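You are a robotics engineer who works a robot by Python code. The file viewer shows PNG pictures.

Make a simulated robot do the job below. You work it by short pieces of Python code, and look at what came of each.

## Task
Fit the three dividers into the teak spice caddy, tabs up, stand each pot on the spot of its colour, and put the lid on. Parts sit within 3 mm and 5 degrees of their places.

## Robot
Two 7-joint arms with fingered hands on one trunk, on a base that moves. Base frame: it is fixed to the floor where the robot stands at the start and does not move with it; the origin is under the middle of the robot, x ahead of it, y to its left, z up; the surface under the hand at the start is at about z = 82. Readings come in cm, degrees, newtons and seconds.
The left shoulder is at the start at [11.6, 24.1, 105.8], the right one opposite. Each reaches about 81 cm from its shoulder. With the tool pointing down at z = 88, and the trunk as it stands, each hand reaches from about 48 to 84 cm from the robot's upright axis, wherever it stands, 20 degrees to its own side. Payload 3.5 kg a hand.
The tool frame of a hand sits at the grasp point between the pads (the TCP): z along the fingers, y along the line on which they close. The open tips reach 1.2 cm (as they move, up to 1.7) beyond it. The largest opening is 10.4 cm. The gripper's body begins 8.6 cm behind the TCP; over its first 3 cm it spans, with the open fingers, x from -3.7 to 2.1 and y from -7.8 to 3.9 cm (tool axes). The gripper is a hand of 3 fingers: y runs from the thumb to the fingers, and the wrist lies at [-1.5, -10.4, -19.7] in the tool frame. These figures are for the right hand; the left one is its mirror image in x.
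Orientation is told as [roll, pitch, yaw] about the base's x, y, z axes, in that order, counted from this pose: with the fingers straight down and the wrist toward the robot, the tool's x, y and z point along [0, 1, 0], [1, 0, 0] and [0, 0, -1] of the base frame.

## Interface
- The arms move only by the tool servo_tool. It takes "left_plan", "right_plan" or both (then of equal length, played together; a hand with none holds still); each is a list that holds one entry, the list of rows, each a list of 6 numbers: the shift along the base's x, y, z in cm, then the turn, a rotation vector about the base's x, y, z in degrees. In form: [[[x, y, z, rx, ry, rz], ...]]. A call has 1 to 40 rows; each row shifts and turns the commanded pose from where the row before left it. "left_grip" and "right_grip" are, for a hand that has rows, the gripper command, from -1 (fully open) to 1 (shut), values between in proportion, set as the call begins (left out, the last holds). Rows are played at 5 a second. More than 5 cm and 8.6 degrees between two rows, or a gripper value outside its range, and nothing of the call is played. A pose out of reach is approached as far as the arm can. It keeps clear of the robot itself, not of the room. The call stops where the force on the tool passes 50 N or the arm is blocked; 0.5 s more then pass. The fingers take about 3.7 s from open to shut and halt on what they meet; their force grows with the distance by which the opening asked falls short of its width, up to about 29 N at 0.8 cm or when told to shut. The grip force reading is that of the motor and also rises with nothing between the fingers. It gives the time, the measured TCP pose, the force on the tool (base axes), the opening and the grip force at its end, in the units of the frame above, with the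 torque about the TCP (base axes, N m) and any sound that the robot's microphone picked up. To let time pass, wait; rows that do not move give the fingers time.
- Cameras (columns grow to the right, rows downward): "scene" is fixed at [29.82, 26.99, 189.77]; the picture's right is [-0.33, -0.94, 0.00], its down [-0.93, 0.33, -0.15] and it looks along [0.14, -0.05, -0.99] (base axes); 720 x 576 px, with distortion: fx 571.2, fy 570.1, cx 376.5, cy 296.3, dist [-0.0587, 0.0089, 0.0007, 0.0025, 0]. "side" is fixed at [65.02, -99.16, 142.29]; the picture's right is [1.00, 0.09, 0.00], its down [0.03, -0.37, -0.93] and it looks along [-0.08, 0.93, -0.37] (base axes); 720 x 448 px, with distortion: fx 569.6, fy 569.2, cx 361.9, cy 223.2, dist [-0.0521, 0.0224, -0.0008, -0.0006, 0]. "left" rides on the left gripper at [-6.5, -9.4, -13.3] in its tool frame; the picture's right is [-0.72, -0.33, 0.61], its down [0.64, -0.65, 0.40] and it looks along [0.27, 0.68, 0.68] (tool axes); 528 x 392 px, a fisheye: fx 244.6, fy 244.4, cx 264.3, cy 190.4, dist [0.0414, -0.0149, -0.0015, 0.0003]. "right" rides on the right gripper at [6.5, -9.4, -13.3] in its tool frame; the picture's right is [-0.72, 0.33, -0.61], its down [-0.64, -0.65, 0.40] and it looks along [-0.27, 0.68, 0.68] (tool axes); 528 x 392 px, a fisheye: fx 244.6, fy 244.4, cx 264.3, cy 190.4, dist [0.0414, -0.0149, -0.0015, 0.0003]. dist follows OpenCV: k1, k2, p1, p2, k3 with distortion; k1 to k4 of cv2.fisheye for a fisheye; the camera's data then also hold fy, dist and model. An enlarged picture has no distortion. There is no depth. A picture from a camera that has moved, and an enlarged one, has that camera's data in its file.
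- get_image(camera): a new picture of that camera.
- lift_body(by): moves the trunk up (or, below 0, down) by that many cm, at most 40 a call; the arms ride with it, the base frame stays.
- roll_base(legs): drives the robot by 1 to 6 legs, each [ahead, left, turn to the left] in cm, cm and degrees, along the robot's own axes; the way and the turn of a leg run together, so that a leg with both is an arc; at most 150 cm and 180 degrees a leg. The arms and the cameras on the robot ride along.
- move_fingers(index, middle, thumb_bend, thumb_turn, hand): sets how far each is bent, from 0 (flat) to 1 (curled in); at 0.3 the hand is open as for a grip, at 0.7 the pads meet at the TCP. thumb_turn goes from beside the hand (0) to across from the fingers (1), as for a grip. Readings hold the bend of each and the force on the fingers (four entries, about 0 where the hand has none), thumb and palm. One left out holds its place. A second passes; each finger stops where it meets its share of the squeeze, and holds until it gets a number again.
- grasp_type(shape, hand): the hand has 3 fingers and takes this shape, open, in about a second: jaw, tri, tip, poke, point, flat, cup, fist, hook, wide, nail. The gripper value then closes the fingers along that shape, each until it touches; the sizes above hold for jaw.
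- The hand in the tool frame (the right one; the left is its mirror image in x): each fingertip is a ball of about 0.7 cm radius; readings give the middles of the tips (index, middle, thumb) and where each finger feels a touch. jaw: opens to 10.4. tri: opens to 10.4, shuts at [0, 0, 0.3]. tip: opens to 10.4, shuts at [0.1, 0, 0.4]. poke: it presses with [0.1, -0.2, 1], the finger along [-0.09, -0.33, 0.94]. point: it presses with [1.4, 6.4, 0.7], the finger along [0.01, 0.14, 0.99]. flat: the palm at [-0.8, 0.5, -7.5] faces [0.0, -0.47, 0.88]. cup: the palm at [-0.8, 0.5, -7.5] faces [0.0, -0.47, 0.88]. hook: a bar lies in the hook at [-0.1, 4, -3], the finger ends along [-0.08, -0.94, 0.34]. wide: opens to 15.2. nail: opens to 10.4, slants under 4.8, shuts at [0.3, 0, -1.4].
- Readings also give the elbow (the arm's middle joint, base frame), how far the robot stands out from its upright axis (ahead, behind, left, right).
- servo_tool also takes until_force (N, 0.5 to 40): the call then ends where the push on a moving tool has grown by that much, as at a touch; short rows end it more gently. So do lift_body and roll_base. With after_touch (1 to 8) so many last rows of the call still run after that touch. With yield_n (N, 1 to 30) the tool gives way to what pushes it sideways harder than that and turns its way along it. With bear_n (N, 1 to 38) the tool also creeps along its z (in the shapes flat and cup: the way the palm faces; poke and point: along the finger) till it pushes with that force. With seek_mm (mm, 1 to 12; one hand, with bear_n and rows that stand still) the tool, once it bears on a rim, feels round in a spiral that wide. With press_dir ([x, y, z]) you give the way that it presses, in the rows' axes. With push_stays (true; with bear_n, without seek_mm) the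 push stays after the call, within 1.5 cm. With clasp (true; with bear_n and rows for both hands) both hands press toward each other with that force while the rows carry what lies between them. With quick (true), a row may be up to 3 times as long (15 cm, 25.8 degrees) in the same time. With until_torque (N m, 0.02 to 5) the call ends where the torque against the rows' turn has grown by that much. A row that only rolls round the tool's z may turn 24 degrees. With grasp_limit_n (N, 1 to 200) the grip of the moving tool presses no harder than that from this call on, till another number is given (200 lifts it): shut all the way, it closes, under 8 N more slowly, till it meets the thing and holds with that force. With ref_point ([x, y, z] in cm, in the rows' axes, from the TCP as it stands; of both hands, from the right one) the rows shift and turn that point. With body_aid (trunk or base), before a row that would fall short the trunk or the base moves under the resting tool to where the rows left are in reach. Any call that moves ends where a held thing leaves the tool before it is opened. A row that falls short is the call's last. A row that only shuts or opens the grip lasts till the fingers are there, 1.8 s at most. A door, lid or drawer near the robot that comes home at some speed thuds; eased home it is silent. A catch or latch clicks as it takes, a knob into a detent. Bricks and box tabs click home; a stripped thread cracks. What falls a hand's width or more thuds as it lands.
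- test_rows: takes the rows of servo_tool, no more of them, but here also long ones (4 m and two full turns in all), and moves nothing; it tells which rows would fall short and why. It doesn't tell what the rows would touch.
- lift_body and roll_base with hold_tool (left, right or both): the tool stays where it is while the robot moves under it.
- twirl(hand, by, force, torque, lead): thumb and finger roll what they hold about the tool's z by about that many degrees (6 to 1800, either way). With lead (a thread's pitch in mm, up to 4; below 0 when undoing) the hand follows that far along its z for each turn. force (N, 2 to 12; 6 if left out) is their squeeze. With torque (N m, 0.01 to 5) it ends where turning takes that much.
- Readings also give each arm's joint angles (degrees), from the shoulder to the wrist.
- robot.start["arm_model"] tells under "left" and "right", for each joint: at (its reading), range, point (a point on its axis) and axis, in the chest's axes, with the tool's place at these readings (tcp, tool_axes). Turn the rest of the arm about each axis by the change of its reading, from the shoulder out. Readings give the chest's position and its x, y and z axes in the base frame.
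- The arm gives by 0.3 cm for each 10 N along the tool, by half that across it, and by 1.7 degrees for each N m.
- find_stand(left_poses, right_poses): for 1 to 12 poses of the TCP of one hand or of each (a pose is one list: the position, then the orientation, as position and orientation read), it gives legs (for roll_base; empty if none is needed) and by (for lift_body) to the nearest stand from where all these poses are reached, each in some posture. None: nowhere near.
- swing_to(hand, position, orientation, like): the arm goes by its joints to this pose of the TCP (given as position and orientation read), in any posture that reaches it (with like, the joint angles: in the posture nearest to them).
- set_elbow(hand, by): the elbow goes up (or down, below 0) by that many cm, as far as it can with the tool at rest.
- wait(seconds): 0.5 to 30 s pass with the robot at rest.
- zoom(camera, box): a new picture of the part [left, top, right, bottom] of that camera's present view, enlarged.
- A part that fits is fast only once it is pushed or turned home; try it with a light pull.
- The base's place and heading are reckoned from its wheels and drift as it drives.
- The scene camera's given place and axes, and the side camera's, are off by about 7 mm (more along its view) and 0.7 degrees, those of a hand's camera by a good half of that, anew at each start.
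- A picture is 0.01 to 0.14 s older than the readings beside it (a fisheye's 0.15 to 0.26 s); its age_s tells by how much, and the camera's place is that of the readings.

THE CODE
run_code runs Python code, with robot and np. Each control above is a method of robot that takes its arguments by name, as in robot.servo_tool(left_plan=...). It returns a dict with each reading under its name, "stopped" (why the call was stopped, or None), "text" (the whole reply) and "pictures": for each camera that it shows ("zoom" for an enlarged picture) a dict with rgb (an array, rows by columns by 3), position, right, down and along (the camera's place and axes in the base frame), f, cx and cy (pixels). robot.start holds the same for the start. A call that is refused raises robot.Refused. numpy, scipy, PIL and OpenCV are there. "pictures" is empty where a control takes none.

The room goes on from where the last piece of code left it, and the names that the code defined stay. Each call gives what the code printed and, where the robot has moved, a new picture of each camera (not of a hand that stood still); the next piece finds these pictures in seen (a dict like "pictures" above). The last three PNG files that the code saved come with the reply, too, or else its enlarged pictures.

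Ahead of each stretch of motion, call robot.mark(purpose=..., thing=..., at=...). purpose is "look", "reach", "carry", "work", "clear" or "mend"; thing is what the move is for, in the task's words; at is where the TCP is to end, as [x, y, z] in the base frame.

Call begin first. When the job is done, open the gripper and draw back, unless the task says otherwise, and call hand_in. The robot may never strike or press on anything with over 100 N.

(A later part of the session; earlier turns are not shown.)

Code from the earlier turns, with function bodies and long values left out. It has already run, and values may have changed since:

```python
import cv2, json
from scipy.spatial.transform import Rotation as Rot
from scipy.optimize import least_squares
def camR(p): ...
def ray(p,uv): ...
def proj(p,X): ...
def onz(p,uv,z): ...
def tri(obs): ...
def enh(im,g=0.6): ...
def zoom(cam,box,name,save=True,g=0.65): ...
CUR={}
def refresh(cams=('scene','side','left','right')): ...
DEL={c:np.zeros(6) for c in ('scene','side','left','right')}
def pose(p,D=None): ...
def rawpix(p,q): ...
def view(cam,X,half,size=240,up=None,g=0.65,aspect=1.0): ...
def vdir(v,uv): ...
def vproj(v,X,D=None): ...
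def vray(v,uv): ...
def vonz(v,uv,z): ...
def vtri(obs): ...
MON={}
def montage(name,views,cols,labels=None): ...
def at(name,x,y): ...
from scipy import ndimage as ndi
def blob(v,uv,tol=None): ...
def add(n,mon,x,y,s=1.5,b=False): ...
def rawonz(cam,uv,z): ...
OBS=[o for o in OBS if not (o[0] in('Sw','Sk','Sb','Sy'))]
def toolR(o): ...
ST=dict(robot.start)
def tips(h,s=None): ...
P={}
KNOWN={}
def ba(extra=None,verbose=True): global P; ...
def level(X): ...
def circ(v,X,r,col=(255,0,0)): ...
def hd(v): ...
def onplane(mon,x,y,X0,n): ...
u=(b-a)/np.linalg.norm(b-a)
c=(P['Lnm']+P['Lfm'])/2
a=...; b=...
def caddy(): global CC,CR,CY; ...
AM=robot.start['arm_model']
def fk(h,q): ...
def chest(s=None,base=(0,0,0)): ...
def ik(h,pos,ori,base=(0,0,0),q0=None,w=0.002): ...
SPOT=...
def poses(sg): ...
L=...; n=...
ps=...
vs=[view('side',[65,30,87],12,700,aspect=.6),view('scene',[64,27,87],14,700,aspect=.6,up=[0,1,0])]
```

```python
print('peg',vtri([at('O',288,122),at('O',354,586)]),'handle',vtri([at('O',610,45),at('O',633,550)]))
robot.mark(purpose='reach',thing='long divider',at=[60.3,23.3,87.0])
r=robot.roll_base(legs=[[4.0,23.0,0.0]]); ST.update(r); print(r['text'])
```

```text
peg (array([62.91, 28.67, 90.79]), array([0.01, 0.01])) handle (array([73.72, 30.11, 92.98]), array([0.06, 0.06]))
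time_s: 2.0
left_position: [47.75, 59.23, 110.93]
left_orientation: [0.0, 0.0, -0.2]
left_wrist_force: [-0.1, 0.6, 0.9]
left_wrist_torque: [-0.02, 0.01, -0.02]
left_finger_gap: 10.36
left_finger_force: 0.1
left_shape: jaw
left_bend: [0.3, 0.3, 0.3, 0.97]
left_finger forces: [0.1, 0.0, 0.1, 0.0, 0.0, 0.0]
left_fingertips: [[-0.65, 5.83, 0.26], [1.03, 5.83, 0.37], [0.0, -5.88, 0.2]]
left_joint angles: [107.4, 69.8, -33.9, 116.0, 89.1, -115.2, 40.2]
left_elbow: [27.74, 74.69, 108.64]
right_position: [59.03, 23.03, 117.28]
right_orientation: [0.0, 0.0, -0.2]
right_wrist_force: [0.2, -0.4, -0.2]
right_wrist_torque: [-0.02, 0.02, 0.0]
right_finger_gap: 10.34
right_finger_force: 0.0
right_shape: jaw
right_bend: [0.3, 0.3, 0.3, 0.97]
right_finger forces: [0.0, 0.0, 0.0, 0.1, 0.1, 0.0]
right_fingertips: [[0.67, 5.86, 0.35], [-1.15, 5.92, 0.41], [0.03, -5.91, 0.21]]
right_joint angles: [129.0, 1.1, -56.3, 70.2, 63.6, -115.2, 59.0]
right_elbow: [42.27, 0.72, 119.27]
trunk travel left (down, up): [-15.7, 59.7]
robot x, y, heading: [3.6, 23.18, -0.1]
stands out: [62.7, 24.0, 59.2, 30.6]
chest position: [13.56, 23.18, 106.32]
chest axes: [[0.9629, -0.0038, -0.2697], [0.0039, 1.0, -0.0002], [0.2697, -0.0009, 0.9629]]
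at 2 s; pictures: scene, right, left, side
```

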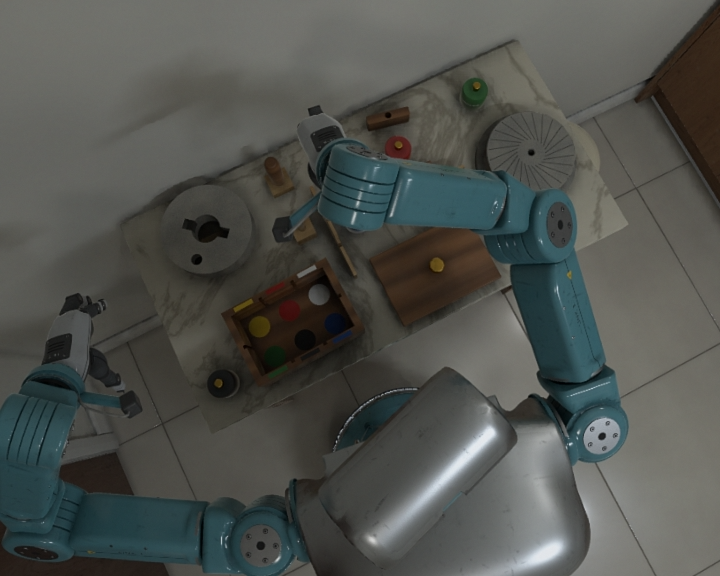

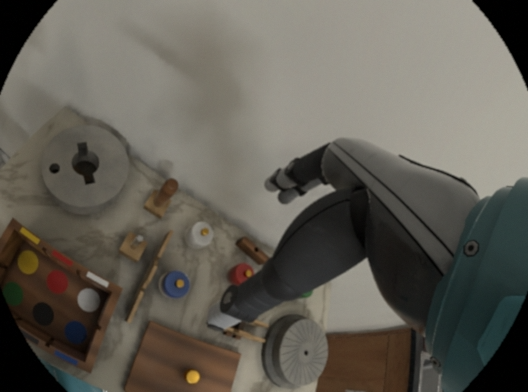

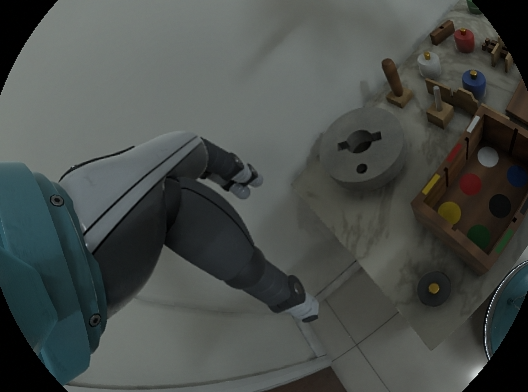

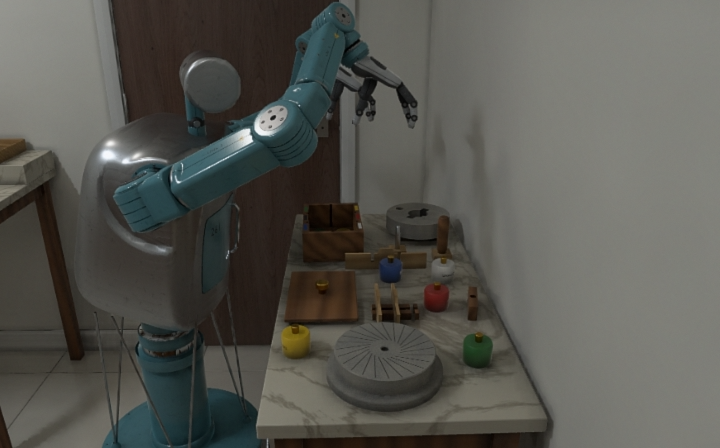

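```python
for o in OBS: o[1].setdefault('t',0.0)
_view=view
def view(*a,**k):
    v=_view(*a,**k); v['t']=ST['time_s']; return v
def blob2(v,uv):
    im=cv2.GaussianBlur(v['rgb'].astype(np.float32),(0,0),1.2); x,y=int(uv[0]),int(uv[1])
    c=np.median(im[y-3:y+4,x-3:x+4].reshape(-1,3),0); return im,c
def label_obs(cam,n,addit=True):
    X=P[n]; v=view(cam,X,3.0,200)
    poly=vproj(v,X+np.array([[a*.42,b*1.9,0] for a,b in((1,1),(1,-1),(-1,-1),(-1,1))])@CR.T)
    im=cv2.GaussianBlur(v['rgb'].astype(np.float32),(0,0),1.0); sh=np.zeros(2)
    for it in range(3):
        m0=np.zeros((200,200),np.uint8); cv2.fillPoly(m0,[np.round((poly+sh)*16).astype(np.int32)],1,shift=4); m0=m0>0
        c=np.median(im[ndi.binary_erosion(m0,iterations=4)],0); bg=np.median(im[ndi.binary_dilation(m0,iterations=6)&~ndi.binary_dilation(m0,iterations=3)],0)
        a=(im-bg)@(c-bg)/max(((c-bg)@(c-bg)),1e-6); m=(a>0.5)&ndi.binary_dilation(m0,iterations=12 if it==0 else 4)
        lab,k=ndi.label(m)
        if k==0: return v,False
        m=lab==np.argmax(np.bincount(lab[m0&m],minlength=2)); ys,xs=np.nonzero(m); y0,x0=np.nonzero(m0)
        sh+=np.array([xs.mean()-x0.mean(),ys.mean()-y0.mean()])
    iou=(m&m0).sum()/(m|m0).sum(); ok=iou>0.86 and np.linalg.norm(c-bg)>12
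    uv=vproj(v,X)+sh
    cv2.polylines(v['disp'],[np.round((poly+sh)*16).astype(np.int32)],True,(0,255,0) if ok else (255,0,0),1,cv2.LINE_AA,4)
    print(cam,n,'shift mm',sh*0.3,'iou %.2f'%iou,ok)
    if ok and addit: OBS.append((n,v,tuple(uv),0.7))
    return v,ok
refresh()
vs=[label_obs(c,'L'+k)[0] for c in('scene','left','right') for k in 'wrybkg']
montage('LB',vs,6)
vs=[];lb=[]
for k,c in [('blue','left'),('white','left'),('red','left'),('black','left'),('blue','right'),('white','right'),('red','right'),('lid','right'),('black','scene')]:
    vs.append(view(c,P['K'+k],3.2,240)); lb.append(k+' '+c)
for h,i in (('right',1),('right',2),('left',0)):
    t=tips(h)[i]; v=view('side',t,2.5,240); circ(v,t,0.7); vs.append(v); lb.append(f'{h} {i}')
montage('K3',vs,4,lb)
```

```text
scene Lw shift mm [0.36 0.12] iou 0.87 True
scene Lr shift mm [0.49 0.  ] iou 0.86 True
scene Ly shift mm [0.04 0.33] iou 0.86 True
scene Lb shift mm [0.12 0.06] iou 0.86 True
scene Lk shift mm [0.29 0.13] iou 0.86 False
scene Lg shift mm [-0.    0.14] iou 0.86 True
left Lw shift mm [-0.58  1.43] iou 0.88 True
left Lr shift mm [-0.63  1.69] iou 0.87 True
left Ly shift mm [-1.24  1.91] iou 0.89 True
left Lk shift mm [ 0.62 -5.31] iou 0.78 False
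left Lg shift mm [0.81 2.02] iou 0.86 False
right Lw shift mm [-2.53 -1.25] iou 0.87 True
right Lr shift mm [-0.32 -2.55] iou 0.87 True
right Ly shift mm [ 0.06 -2.76] iou 0.87 True
right Lb shift mm [2.45 0.79] iou 0.86 False
right Lk shift mm [ 2.55 -0.77] iou 0.88 True
at 2 s; pictures: LB.png, K3.png
```

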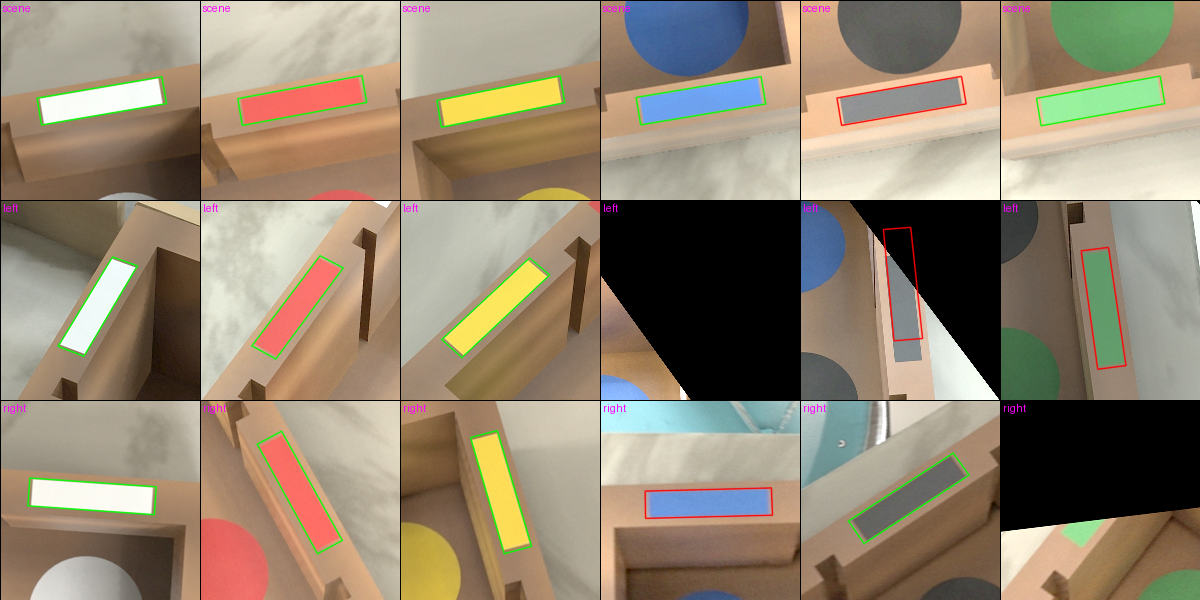

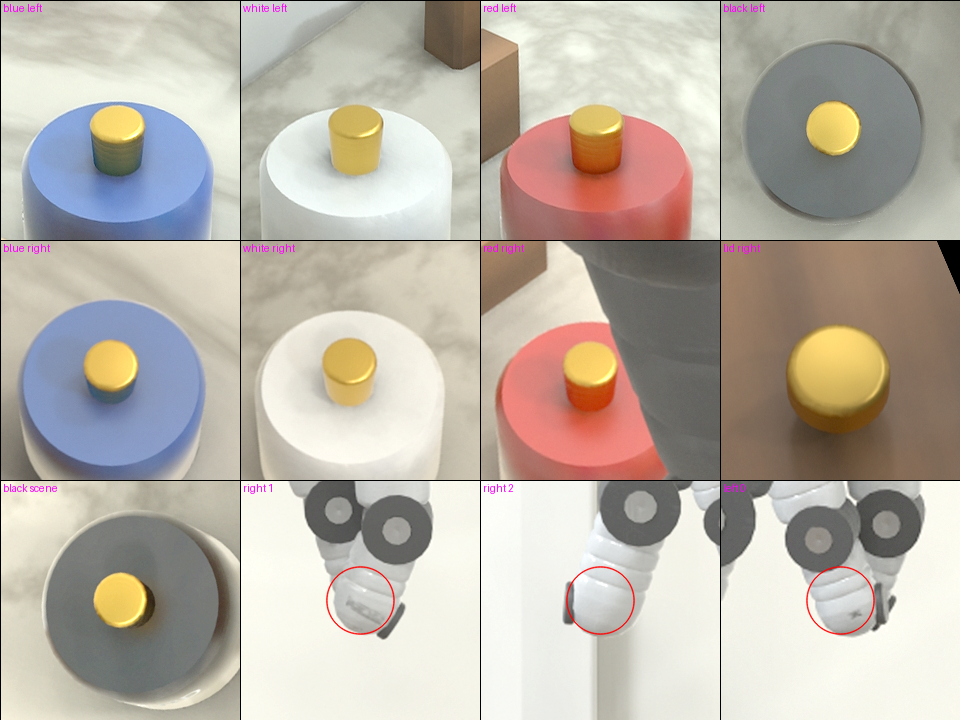

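```python
import inspect
def label_obs(cam,n,addit=True,quiet=False):
    X=P[n]; v=view(cam,X,3.0,200)
    poly=vproj(v,X+np.array([[a*.385,b*1.81,0] for a,b in((1,1),(1,-1),(-1,-1),(-1,1))])@CR.T)
    im=cv2.GaussianBlur(v['rgb'].astype(np.float32),(0,0),1.0); sh=np.zeros(2)
    for it in range(3):
        m0=np.zeros((200,200),np.uint8); cv2.fillPoly(m0,[np.round((poly+sh)*16).astype(np.int32)],1,shift=4); m0=m0>0
        er=ndi.binary_erosion(m0,iterations=3)
        if not er.any(): return v,False
        c=np.median(im[er],0); bg=np.median(im[ndi.binary_dilation(m0,iterations=6)&~ndi.binary_dilation(m0,iterations=3)],0)
        a=(im-bg)@(c-bg)/max(((c-bg)@(c-bg)),1e-6); m=(a>0.5)&ndi.binary_dilation(m0,iterations=12 if it==0 else 4)
        lab,k=ndi.label(m)
        if k==0 or not (m0&m).any(): return v,False
        m=lab==np.argmax(np.bincount(lab[m0&m],minlength=2)); ys,xs=np.nonzero(m)
        M=cv2.moments((poly+sh).astype(np.float32))
        sh+=np.array([xs.mean()-M['m10']/M['m00'],ys.mean()-M['m01']/M['m00']])
    iou=(m&m0).sum()/(m|m0).sum(); ok=iou>0.91 and np.linalg.norm(c-bg)>12
    uv=vproj(v,X)+sh
    cv2.polylines(v['disp'],[np.round((poly+sh)*16).astype(np.int32)],True,(0,255,0) if ok else (255,0,0),1,cv2.LINE_AA,4)
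    if ok or not quiet: print(cam,n,'shift mm',sh*0.3,'iou %.2f'%iou,ok)
    if ok and addit: OBS.append((n,v,tuple(uv),0.7))
    return v,ok
for c,k in(('scene','k'),('left','g'),('right','b')): label_obs(c,'L'+k)
for n,x,y in [('blue',117.5,122),('white',356,121),('red',596,119),('black',833.5,127.5),('blue',110.5,364.5),('white',349.5,360),('red',590,363),('lid',838,369),('black',121,600)]: add('K'+n,'K3',x,y)
for h,i,x,y in (('right',1,361,602),('right',2,601,605),('left',0,846,604)):
    KNOWN[f't2{h}{i}']=(tips(h)[i],np.array([.07,.07,.15])); add(f't2{h}{i}','K3',x,y,3)
EP=np.zeros(3); SHOT={}
def pose(p,D=None):
    d=(D or DEL)[p['cam']]+SHOT.get((p['cam'],p.get('t')),0); R0_=camR(p); o=np.array(p['position'],float)
    if p['cam'] in('left','right') and p.get('t')==0.0:
        Rz=Rot.from_euler('z',EP[2],degrees=True).as_matrix(); o=Rz@o+[EP[0],EP[1],0]; R0_=Rz@R0_
    return o+R0_@d[:3], R0_@Rot.from_rotvec(np.radians(d[3:])).as_matrix()
def ba(extra=level,verbose=False):
    global P,EP
    names=sorted({o[0] for o in OBS})
    names=[n for n in names if n in KNOWN or len({(o[1]['cam'],o[1]['t'] if o[1]['cam'] in('left','right') else 0) for o in OBS if o[0]==n})>1]
    X0=[KNOWN[n][0] if n in KNOWN else vtri([(o[1],o[2]) for o in OBS if o[0]==n])[0] for n in names]
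    cams=list(DEL); ob=[o for o in OBS if o[0] in names]
    shots=sorted({(o[1]['cam'],o[1]['t']) for o in ob if o[1]['cam'] in('left','right')})
    si=np.array([shots.index((o[1]['cam'],o[1]['t'])) if (o[1]['cam'],o[1]['t']) in shots and o[0] not in KNOWN else len(shots) for o in ob])
    e0=np.array([o[1]['cam'] in('left','right') and o[1]['t']==0 for o in ob])
    ci=np.array([cams.index(o[1]['cam']) for o in ob]); pi=np.array([names.index(o[0]) for o in ob])
    O=np.array([o[1]['position'] for o in ob],float); RR=np.array([camR(o[1]) for o in ob]); VV=np.array([o[1]['V'] for o in ob])
    F=np.array([o[1]['f'] for o in ob]); UV=np.array([(o[2][0]-o[1]['cx'],o[2][1]-o[1]['cy']) for o in ob]); S=np.array([o[3] for o in ob])*0.6
    sig=np.array([[.5,.5,.9,.5,.5,.5] if c in('scene','side') else [.3,.3,.45,.3,.3,.3] for c in cams]); ns=6*len(shots)
    kn=[(names.index(n),Xk,s,n.startswith('t0')) for n,(Xk,s) in KNOWN.items() if n in names]
    def res(x):
        D=x[:24].reshape(4,6); E=x[24:27]; Sh=np.r_[x[27:27+ns],np.zeros(6)].reshape(-1,6); X=x[27+ns:].reshape(-1,3)
        Do=D[ci]+Sh[si]; dR=Rot.from_rotvec(np.radians(Do[:,3:])).as_matrix(); Rz=Rot.from_euler('z',E[2],degrees=True).as_matrix()
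        Xo=X[pi].copy(); Xo[e0]=(Xo[e0]-[E[0],E[1],0])@Rz
        q=np.einsum('ni,nij->nj',Xo-O,RR)-Do[:,:3]; q=np.einsum('ni,nij->nj',q,dR); q=np.einsum('ni,nij->nj',q,VV)
        r=[((F[:,None]*q[:,:2]/q[:,2:]-UV)/S[:,None]).ravel(),(D/sig).ravel(),E/0.5,(Sh[:-1]/[.04,.04,.04,.06,.06,.06]).ravel()]
        for i,Xk,s,z in kn: r.append((((X[i]-[E[0],E[1],0])@Rz if z else X[i])-Xk)/s)
        if extra: r.append(np.array(extra(dict(zip(names,X)))))
        return np.concatenate(r)
    x0=np.r_[np.array([DEL[c] for c in cams]).ravel(),EP,np.ravel([SHOT.get(s,np.zeros(6)) for s in shots]),np.ravel(X0)]
    s=least_squares(res,x0,loss='soft_l1',f_scale=2.5,x_scale='jac',max_nfev=30)
    C=np.linalg.inv(s.jac.T@s.jac); sd=np.sqrt(np.diag(C))
    for i,c in enumerate(cams): DEL[c]=s.x[6*i:6*i+6].copy(); print(c,DEL[c],'+-',sd[6*i:6*i+6])
    EP=s.x[24:27].copy(); print('EP',EP,sd[24:27])
    for i,k in enumerate(shots): SHOT[k]=s.x[27+6*i:33+6*i].copy(); print(' shot',k,SHOT[k])
    P=dict(zip(names,s.x[27+ns:].reshape(-1,3))); r=res(s.x)[:2*len(ob)].reshape(-1,2)
    print('rms',np.sqrt((r**2).mean()))
    for o,e in zip(ob,r):
        if np.abs(e).max()>3: print(' big',o[0],o[1]['cam'],o[1]['t'],e*o[3]*.6)
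    for i,n in enumerate(names):
        if verbose or n in('Lr','Kblue'): print(n,P[n],sd[27+ns+3*i:30+ns+3*i])
    caddy()
ba()
def longpose():
    a=(P['Lnp']+P['Lnm'])/2;b=(P['Lfp']+P['Lfm'])/2; return (a+b)/2,hd(b-a)
print(longpose())
# ---- motion helpers
CMD={h:(np.array(ST[h+'_position'],float),Rot.from_euler('xyz',ST[h+'_orientation'],degrees=True)) for h in('left','right')}
def E(o): return o if isinstance(o,Rot) else Rot.from_euler('xyz',o if np.ndim(o) else [0,0,o],degrees=True)
def plan(h,wps,vmax=3.5,wmax=7.5,blend=2.5,nmin=2,ease=True):
    """flowing path through waypoints (pos,ori); corners rounded; eased"""
    ps=[CMD[h][0]]+[np.array(w[0],float) for w in wps]; rs=[CMD[h][1]]+[E(w[1]) for w in wps]
    Q=np.array([np.r_[p,np.degrees((r*rs[0].inv()).as_rotvec())] for p,r in zip(ps,rs)])
    def ln(d): return np.maximum(np.linalg.norm(d[...,:3],axis=-1)/vmax,np.linalg.norm(d[...,3:],axis=-1)/wmax)
    pts=[Q[0]]
    for i in range(1,len(Q)-1):
        a=Q[i]+(Q[i-1]-Q[i])*min(.5,blend/vmax/max(ln(Q[i-1]-Q[i]),1e-9)); b=Q[i]+(Q[i+1]-Q[i])*min(.5,blend/vmax/max(ln(Q[i+1]-Q[i]),1e-9))
        pts+=[(1-t)**2*a+2*t*(1-t)*Q[i]+t*t*b for t in np.linspace(0,1,12)]
    pts=np.array(pts+[Q[-1]]); s=np.r_[0,np.cumsum(ln(np.diff(pts,axis=0))+1e-9)]
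    n=max(nmin,int(np.ceil(s[-1])))
    while True:
        k=np.arange(n); w=np.minimum(1,np.minimum((k+1)/2.5,(n-k)/3.0)) if ease else np.ones(n)
        if w.sum()>=s[-1]: break
        n+=1
    u=np.r_[0,np.cumsum(w)]/w.sum()*s[-1]; G=np.array([np.interp(u,s,pts[:,j]) for j in range(6)]).T
    Rs=Rot.from_rotvec(np.radians(G[:,3:]))
    rows=[list(map(float,np.r_[G[i+1,:3]-G[i,:3],np.degrees((Rs[i+1]*Rs[i].inv()).as_rotvec())])) for i in range(n)]
    return rows,(ps[-1],rs[-1])
def brief(h,r):
    print('t',r['time_s'],'stopped:',r['stopped'],'| pos',r[h+'_position'],'ori',r[h+'_orientation'],'F',r[h+'_wrist_force'],'T',r[h+'_wrist_torque'],'gap',r[h+'_finger_gap'],'gf',r[h+'_finger_force'])
    print('   tips',r[h+'_fingertips'],'ff',r[h+'_finger forces'],'q',r[h+'_joint angles'],'elbow',r[h+'_elbow'])
    std=set(robot.start.keys())
    ex={k:v for k,v in r.items() if k not in std}
    if ex: print('   extra',ex)
def go(h,wps,grip=None,hold=0,test=False,vmax=3.5,wmax=7.5,blend=2.5,nmin=2,ease=True,**kw):
    rows,end=plan(h,wps,vmax,wmax,blend,nmin,ease) if wps else ([],CMD[h])
    rows=rows+[[0.]*6]*hold
    if test:
        print(len(rows),'rows:',robot.test_rows(**{h+'_plan':[rows]})['text']); return
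    a={h+'_plan':[rows]}
    if grip is not None: a[h+'_grip']=float(grip)
    r=robot.servo_tool(**a,**kw); ST.update(r); CMD[h]=end
    brief(h,r); print('   cmd',end[0],end[1].as_euler('xyz',degrees=True))
    return r
def G(op): return 1-op/5.2
c,a=longpose()
go('right',[([c[0],c[1],93.0],a+90)],test=True)
```

```text
scene Lk shift mm [0.15 0.13] iou 0.97 True
left Lg shift mm [0.85 2.14] iou 0.97 True
right Lb shift mm [2.49 0.84] iou 0.97 True
scene [ 0.37 -0.27  0.36  0.5   0.51  0.03] +- [0.17 0.18 0.18 0.1  0.09 0.09]
side [ 0.24 -0.12  0.65  0.02  0.23 -0.23] +- [0.2  0.1  0.32 0.03 0.08 0.05]
left [-0.32  0.07 -0.45 -0.16 -0.12 -0.31] +- [0.07 0.06 0.07 0.08 0.09 0.08]
right [ 0.3  -0.28  0.05 -0.12  0.17 -0.28] +- [0.07 0.06 0.07 0.09 0.09 0.08]
EP [-0.03  0.21  0.07] [0.06 0.09 0.06]
 shot ('left', 0.0) [-0.01  0.01 -0.02  0.05  0.02 -0.05]
 shot ('left', 2.0) [-0.01 -0.02  0.02 -0.05 -0.04  0.04]
 shot ('right', 0.0) [ 0.02 -0.02  0.01  0.01  0.04  0.01]
 shot ('right', 2.0) [-0.03  0.03 -0.01 -0.03 -0.04 -0.02]
rms 0.541124176539472
Kblue [61.62 18.44 87.57] [0.05 0.08 0.08]
Lr [52.35 36.8  89.95] [0.04 0.06 0.08]
caddy [45.79 35.68 89.94] [45.79 35.7  89.95] 9.507474509228055 [9.5  9.46 9.48 9.53 9.54 9.52 9.5  9.54 9.49]
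(array([60.28, 23.61, 85.99]), np.float64(7.246144921837402))
15 rows: every row is in reach
right fingertips at the last pose, as now bent (base frame): [[58.9, 29.2, 92.7], [60.5, 29.5, 92.6], [60.9, 17.7, 92.8]]
at 2 s; pictures: scene, side, 114_zoom.png, 115_zoom.png, 116_zoom.png
```

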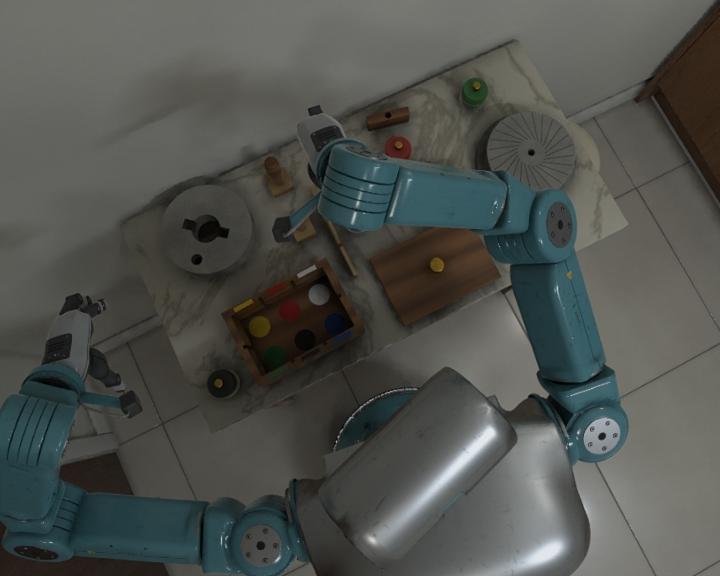

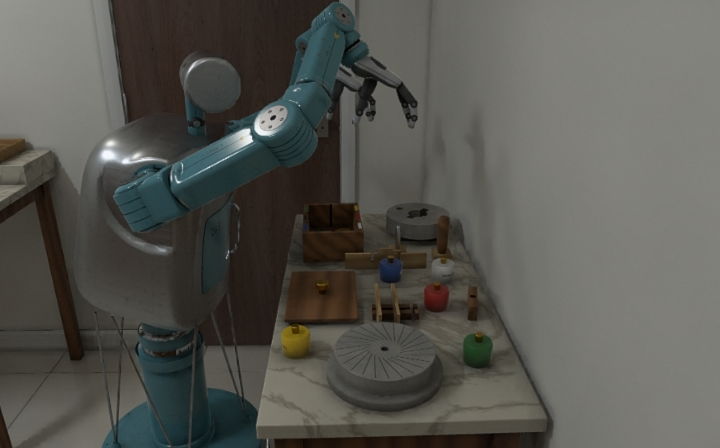

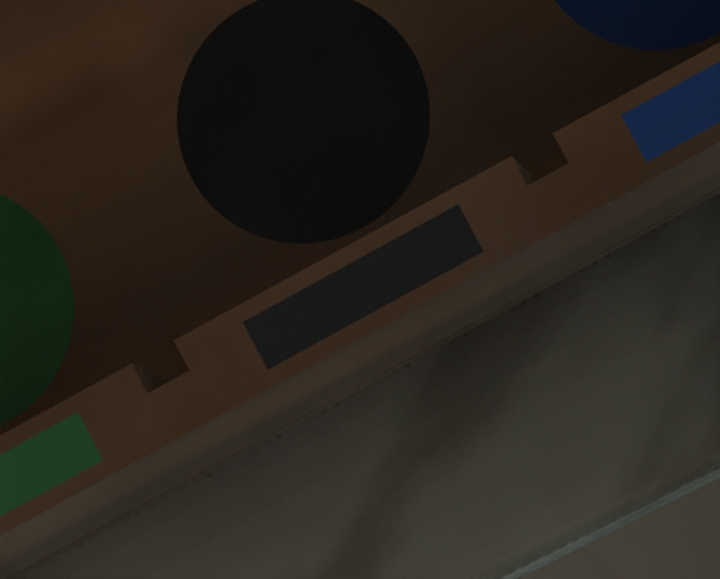

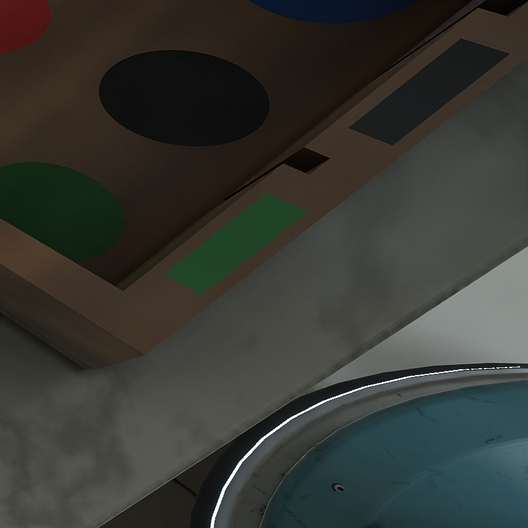

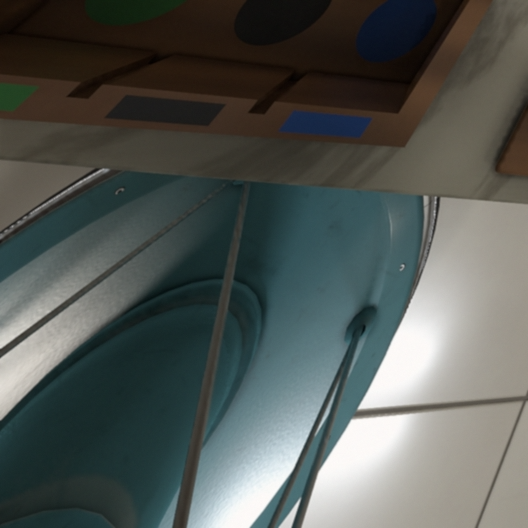

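```python
c,a=longpose(); Rt=toolR([0,0,a+90]); gp=np.r_[c[:2],87.0]+0.15*Rt[:,0]
robot.mark(purpose='reach',thing='long divider',at=list(map(float,gp)))
r=go('right',[([gp[0],gp[1],91.5],a+90)],grip=G(1.8))
refresh()
T=np.array(ST['right_position'])
vs=[view('side',T+[0,0,0],9,480),view('left',T+[0,0,0],9,480),view('right',T+[0,0,-2],10,480),view('scene',T,12,480)]
for v in vs:
    for t in tips('right'): circ(v,t,0.7)
montage('H',vs,2)
v=view('right',np.r_[c[:2],85.5],13,1100,aspect=.7); montage('H2',[v],1)
vs=[label_obs('right','L'+k)[0] for k in 'wrybkg']; montage('LB',vs,6)
```

```text
t 5.3 stopped: None | pos [60.17, 23.62, 91.51] ori [-0.1, -0.1, 97.3] F [0.1, 0.4, -0.3] T [-0.01, -0.02, -0.02] gap 1.83 gf 0.0
   tips [[0.63, 1.62, 0.35], [-1.11, 1.58, 0.45], [-0.01, -1.76, 0.31]] ff [0.0, 0.0, 0.0, 0.0, 0.0, 0.0] q [94.4, 13.6, -59.4, 73.5, 95.3, -85.0, -40.6] elbow [44.98, -5.65, 101.59]
   extra {"right joints allow a turn about the tool's z of": [190.0, -50.0]}
   cmd [60.13 23.59 91.5 ] [ 0.    0.   97.25]
right Lw shift mm [-1.9   1.47] iou 0.97 True
right Lr shift mm [-2.81  1.71] iou 0.97 True
right Ly shift mm [-0.25 -7.95] iou 0.52 False
right Lb shift mm [-2.55  2.04] iou 0.95 True
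right Lk shift mm [-3.24  1.94] iou 0.94 True
right Lg shift mm [-4.17  1.92] iou 0.98 True
at 5 s; pictures: scene, right, side, H.png, H2.png, LB.png
```

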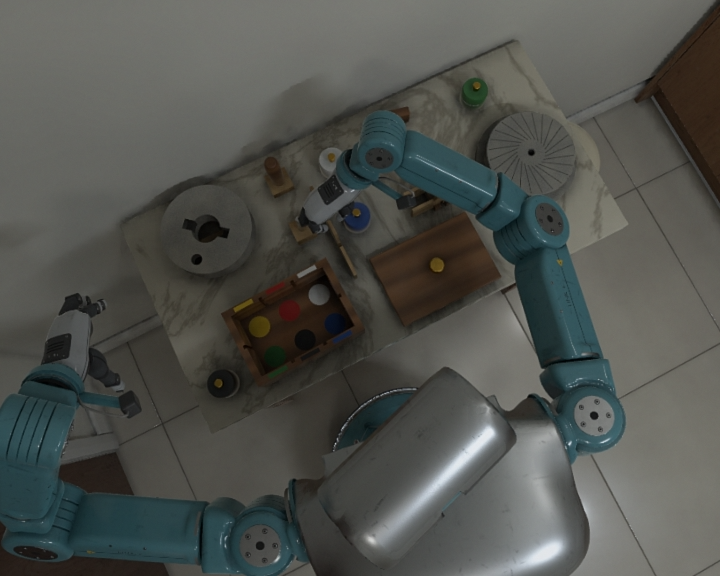

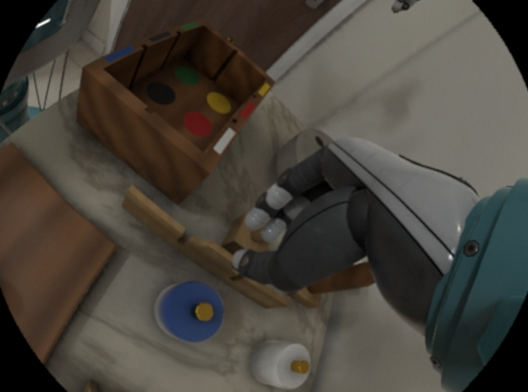

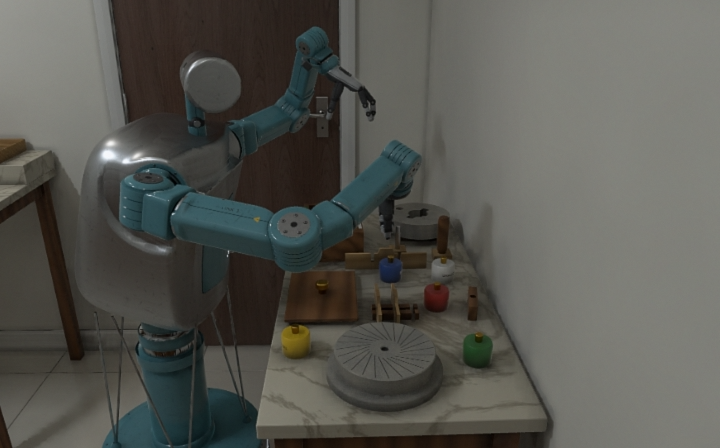

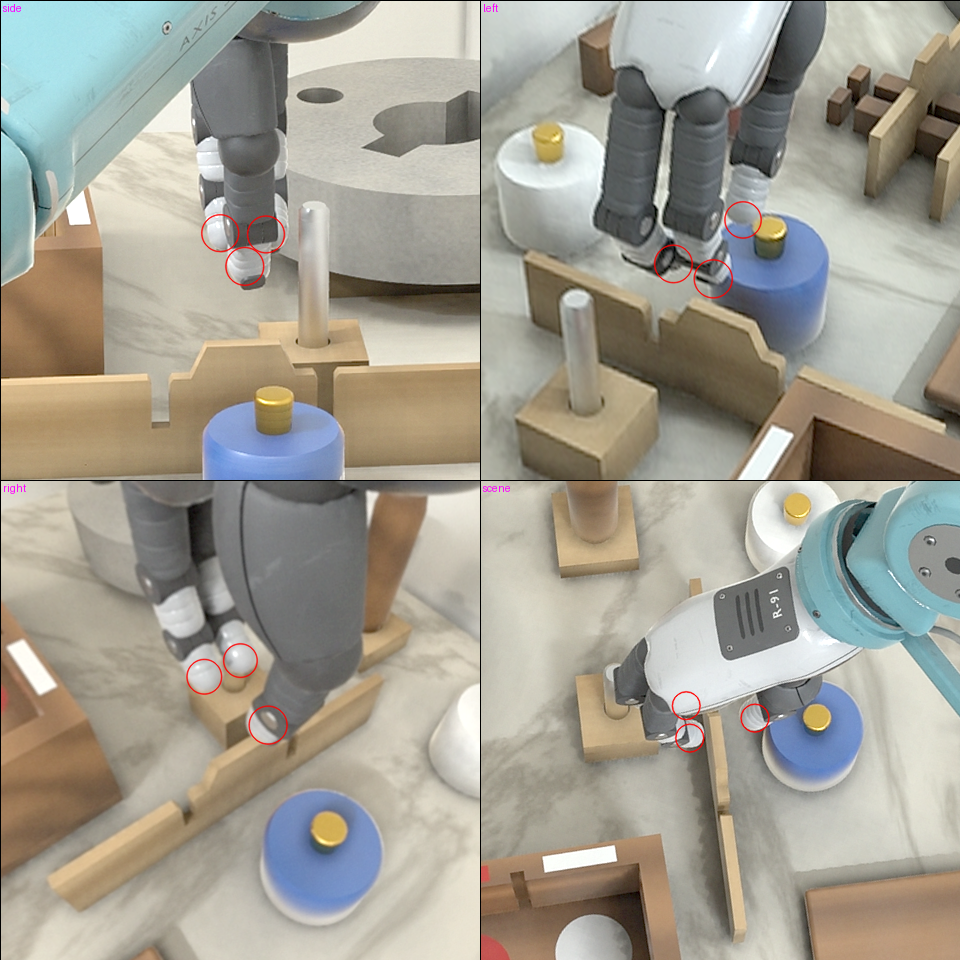

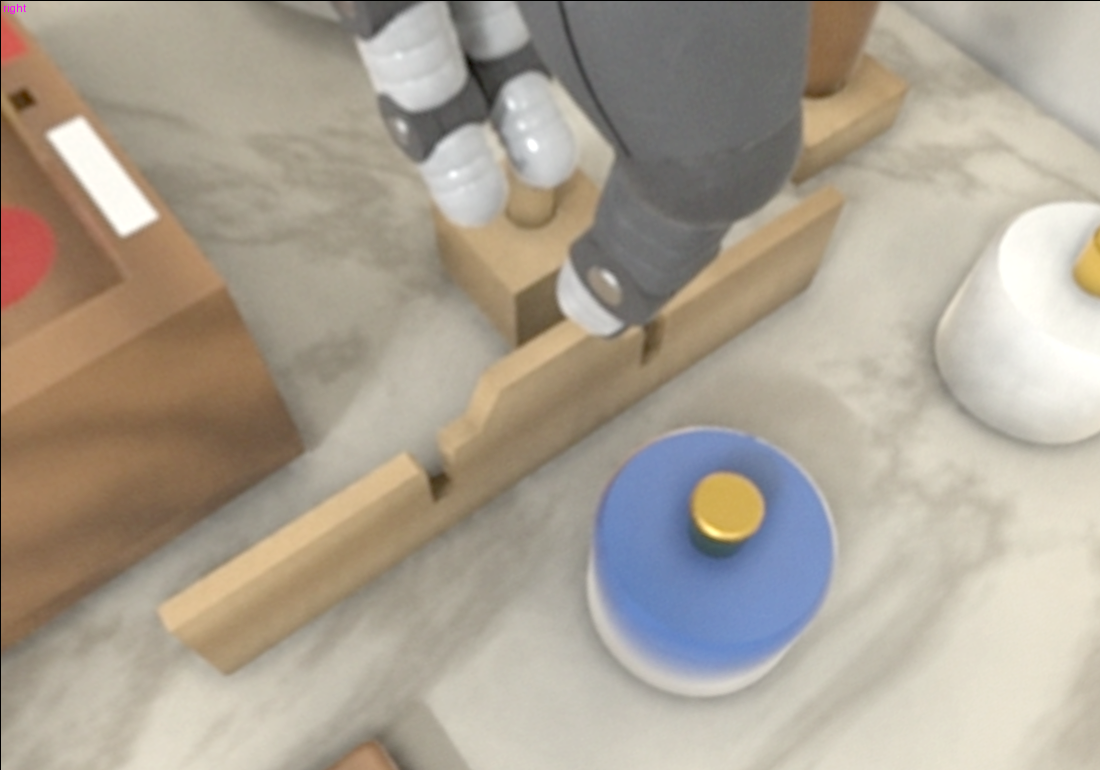

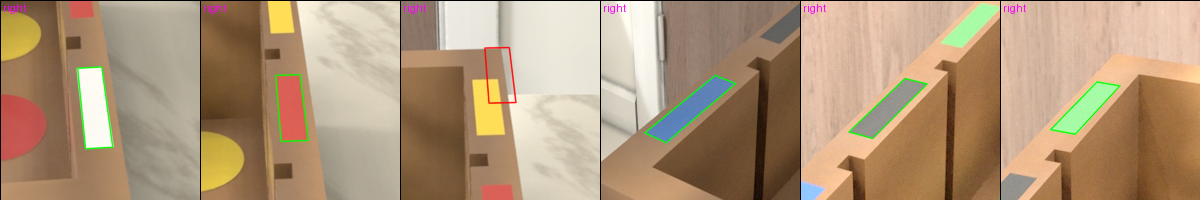

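```python
T=np.array(ST['right_position']); Rt=toolR(ST['right_orientation'])
X=T+Rt@[0,1.2,-1.2]
vs=[view('side',X,5,520),view('left',X,5,520),view('right',X,5,520),view('scene',X,5,520)]
montage('H',vs,2)
for v in vs: print(v['cam'],vproj(v,tips('right')).round(0).tolist())
v=MON['H2'][0][0]
for n in('Lnp','Lnm','Lfp','Lfm','Kblue','cFR','iFR'): print(n,vproj(v,P[n]))
```

```text
side [[226.0, 327.0], [316.0, 330.0], [274.0, 392.0]]
left [[276.0, 343.0], [202.0, 314.0], [334.0, 232.0]]
right [[223.0, 312.0], [295.0, 284.0], [345.0, 414.0]]
scene [[241.0, 317.0], [232.0, 233.0], [409.0, 265.0]]
Lnp [157.12 600.28]
Lnm [168.51 624.63]
Lfp [842.17 183.04]
Lfm [857.45 197.27]
Kblue [734.01 504.39]
cFR [228.63 275.03]
iFR [136.57 265.26]
at 5 s; pictures: H.png
```

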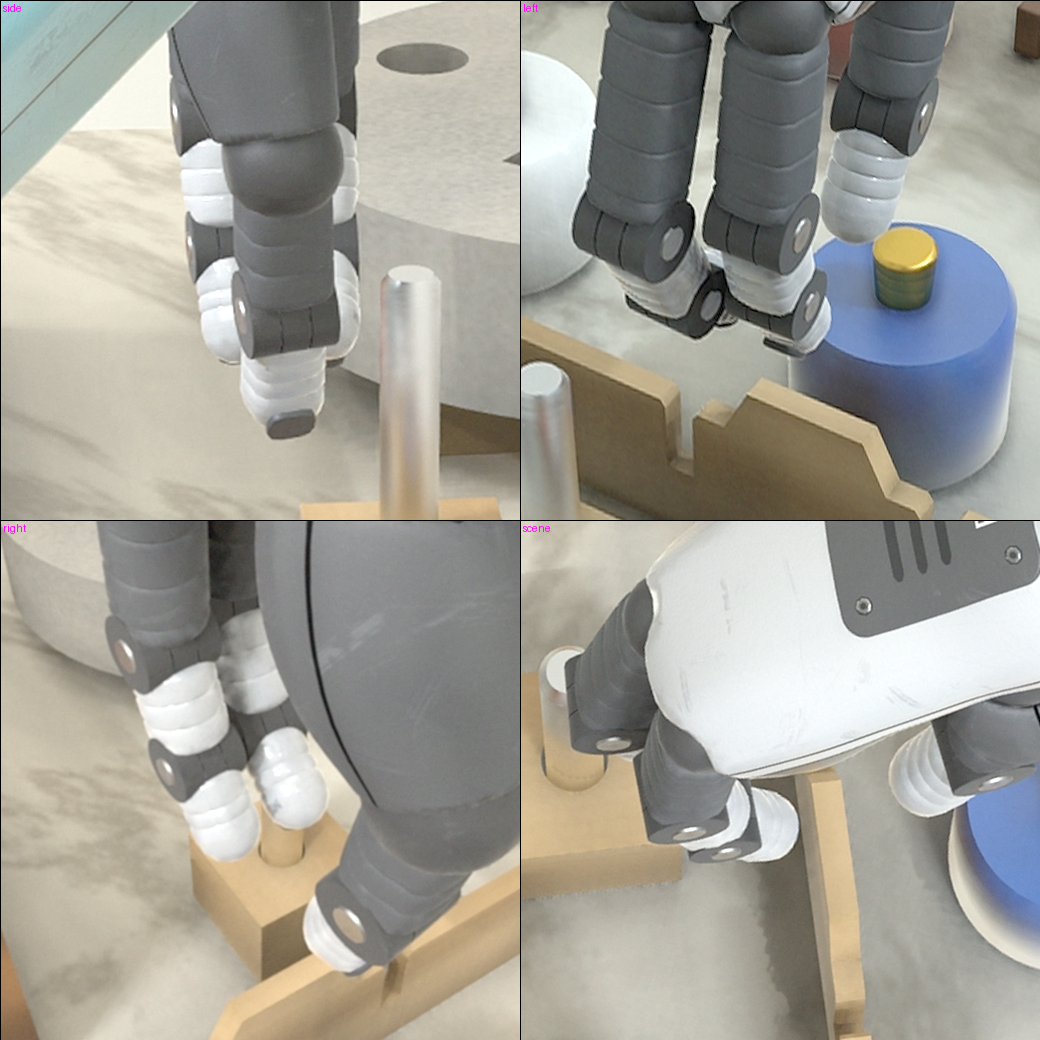

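```python
vs=[label_obs('left','L'+k)[0] for k in 'wryg']; montage('LB',vs,6)
for n,pts in {'p5iP':[(802,235),(124,656),(688,833),(177,117)],'p5iD':[(814,304),(165,767),(726,852),(193,251)],'p5t':[(927,116),(347,924),(996,782),(243,318)],'p5mP':[(672,243),(614,743)],'peg':[(410,273),(544,378)]}.items():
    for x,y in pts: add(n,'H',x,y,2.5)
add('Kblue','H',904.5,247,2)
for n,x,y in [('Lnp',158,607),('Lnm',168,632),('Lfp',831,187),('Lfm',845,200),('Kblue',728,505),('cFR',224,286),('iFR',130,277)]: add(n,'H2',x,y,2.5)
def camtool(h,p=None):
    p=p or CUR[h]; R=toolR(ST[h+'_orientation']); return (p['position']-np.array(ST[h+'_position']))@R, R.T@camR(p)
for h in('left','right'):
    print(h,ST[h+'_position'],ST[h+'_orientation'],camtool(h)[0],np.round(camtool(h)[1],4).tolist())
print(ST['robot x, y, heading'],ST['chest position'],ST['chest axes'])
for n in list(KNOWN): KNOWN[n]=(KNOWN[n][0]-[0,0,0.1],KNOWN[n][1])
ba()
for n in('p5iP','p5iD','p5t','p5mP','peg'): print(n,(P[n]-T)@Rt)
print(longpose(),(longpose()[0]-T)@Rt)
```

```text
left Lw shift mm [ 1.14 -0.9 ] iou 0.96 True
left Lr shift mm [ 1.14 -0.84] iou 0.98 True
left Ly shift mm [ 1.13 -0.52] iou 0.98 True
left Lg shift mm [ 0.33 -1.09] iou 0.98 True
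left [47.76, 59.27, 110.95] [0.0, 0.0, -0.2] [ -6.64  -9.56 -13.15] [[-0.7199, 0.6409, 0.2664], [-0.3274, -0.652, 0.6839], [0.612, 0.4051, 0.6792]]
right [60.17, 23.62, 91.51] [-0.1, -0.1, 97.3] [  6.51  -9.51 -13.36] [[-0.7194, -0.6407, -0.2683], [0.3267, -0.653, 0.6833], [-0.613, 0.4039, 0.679]]
[3.87, 23.04, -0.2] [13.57, 23.23, 106.33] [[0.963, -0.0038, -0.2696], [0.004, 1.0, 0.0], [0.2696, -0.001, 0.963]]
scene [ 0.47 -0.52  0.18  0.34  0.48 -0.01] +- [0.16 0.16 0.14 0.09 0.08 0.08]
side [ 0.2   0.01  0.35  0.01  0.23 -0.26] +- [0.19 0.09 0.22 0.03 0.08 0.04]
left [-0.29  0.14 -0.4  -0.21 -0.14 -0.26] +- [0.06 0.05 0.07 0.08 0.09 0.07]
right [ 0.27 -0.24  0.05 -0.2   0.22 -0.17] +- [0.05 0.05 0.06 0.08 0.08 0.08]
EP [-0.03  0.07  0.17] [0.05 0.08 0.06]
 shot ('left', 0.0) [-0.02  0.01 -0.03  0.11  0.05 -0.03]
 shot ('left', 2.0) [-0.02  0.   -0.02 -0.03 -0.02  0.  ]
 shot ('left', 5.3) [ 0.    0.01  0.04 -0.1  -0.08  0.02]
 shot ('right', 0.0) [ 0.01 -0.02  0.03  0.04  0.   -0.05]
 shot ('right', 2.0) [-0.03  0.04  0.02  0.06 -0.11 -0.13]
 shot ('right', 5.3) [ 0.05  0.   -0.05 -0.22  0.17  0.44]
rms 1.0932585781173474
 big p5iP left 5.3 [0.15 5.  ]
 big p5iP side 5.3 [-1.19 -9.79]
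 big p5iD right 5.3 [0.43 4.83]
 big p5iD side 5.3 [ -2.45 -15.69]
 big p5t left 5.3 [-3.42  4.78]
 big p5t side 5.3 [ -3.58 -12.94]
Kblue [61.62 18.42 87.39] [0.04 0.05 0.07]
Lr [52.33 36.82 89.77] [0.03 0.04 0.07]
caddy [45.74 35.69 89.76] [45.74 35.71 89.77] 9.529050875261554 [9.49 9.48 9.46 9.55 9.57 9.56 9.55 9.57 9.53]
p5iP [ 1.48  3.12 -3.51]
p5iD [ 1.27  2.35 -1.13]
p5t [ 0.75 -2.9  -1.8 ]
p5mP [-0.44  4.35 -3.46]
peg [-3.27  4.89  0.86]
(array([60.28, 23.6 , 85.8 ]), np.float64(7.290090088022044)) [-0.09 -0.05  5.71]
at 5 s; pictures: LB.png
```

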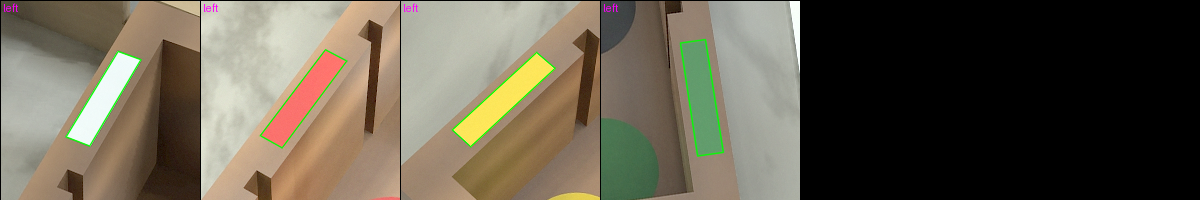

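```python
old=MON['H'][0]
r=robot.get_image(camera='right'); print(r['text'],[k for k in r], {k:v for k,v in r['pictures']['right'].items() if k!='rgb'})
print({k:v for k,v in CUR['right'].items() if k!='rgb'})
s=robot.start; print((s['pictures']['right']['position']-np.array(s['right_position']))@toolR(s['right_orientation']))
refresh()
vs=[view('side',X,5,520),view('left',X,5,520),view('right',X,5,520),view('scene',X,5,520)]
montage('Hb',vs,2)
for v,o in zip(vs,old):
    Hm=np.array([[o['f'],0,o['cx']],[0,o['f'],o['cy']],[0,0,1]])@o['V'].T@v['V']@np.linalg.inv(np.array([[v['f'],0,v['cx']],[0,v['f'],v['cy']],[0,0,1]]))
    w=cv2.warpPerspective(v['rgb'],Hm,(520,520)); print(v['cam'],np.abs(w.astype(float)-o['rgb'])[40:-40,40:-40].mean(),CUR[v['cam']]['age_s'])
```

```text
taken ['stopped', 'text', 'taken', 'pictures'] {'position': array([ 54.9 ,  13.33, 104.84]), 'right': array([0.67, 0.41, 0.61]), 'down': array([ 0.72, -0.57, -0.4 ]), 'along': array([ 0.18,  0.71, -0.68]), 'f': 244.6, 'cx': 264.3, 'cy': 190.4, 'fy': 244.4, 'dist': array([ 0.04, -0.01, -0.  ,  0.  ]), 'model': 'fisheye', 'age_s': 0.2}
{'position': array([ 54.9 ,  13.33, 104.84]), 'right': array([0.67, 0.41, 0.61]), 'down': array([ 0.72, -0.57, -0.4 ]), 'along': array([ 0.18,  0.71, -0.68]), 'f': 244.6, 'cx': 264.3, 'cy': 190.4, 'fy': 244.4, 'dist': array([ 0.04, -0.01, -0.  ,  0.  ]), 'model': 'fisheye', 'age_s': 0.2, 'cam': 'right'}
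[  6.64  -9.53 -13.25]
side 1.331923209366391 0.105
left 2.1190461432506886 0.231
right 2.3521935261707987 0.2
scene 1.1940099862258953 0.123
at 5 s; pictures: Hb.png
```

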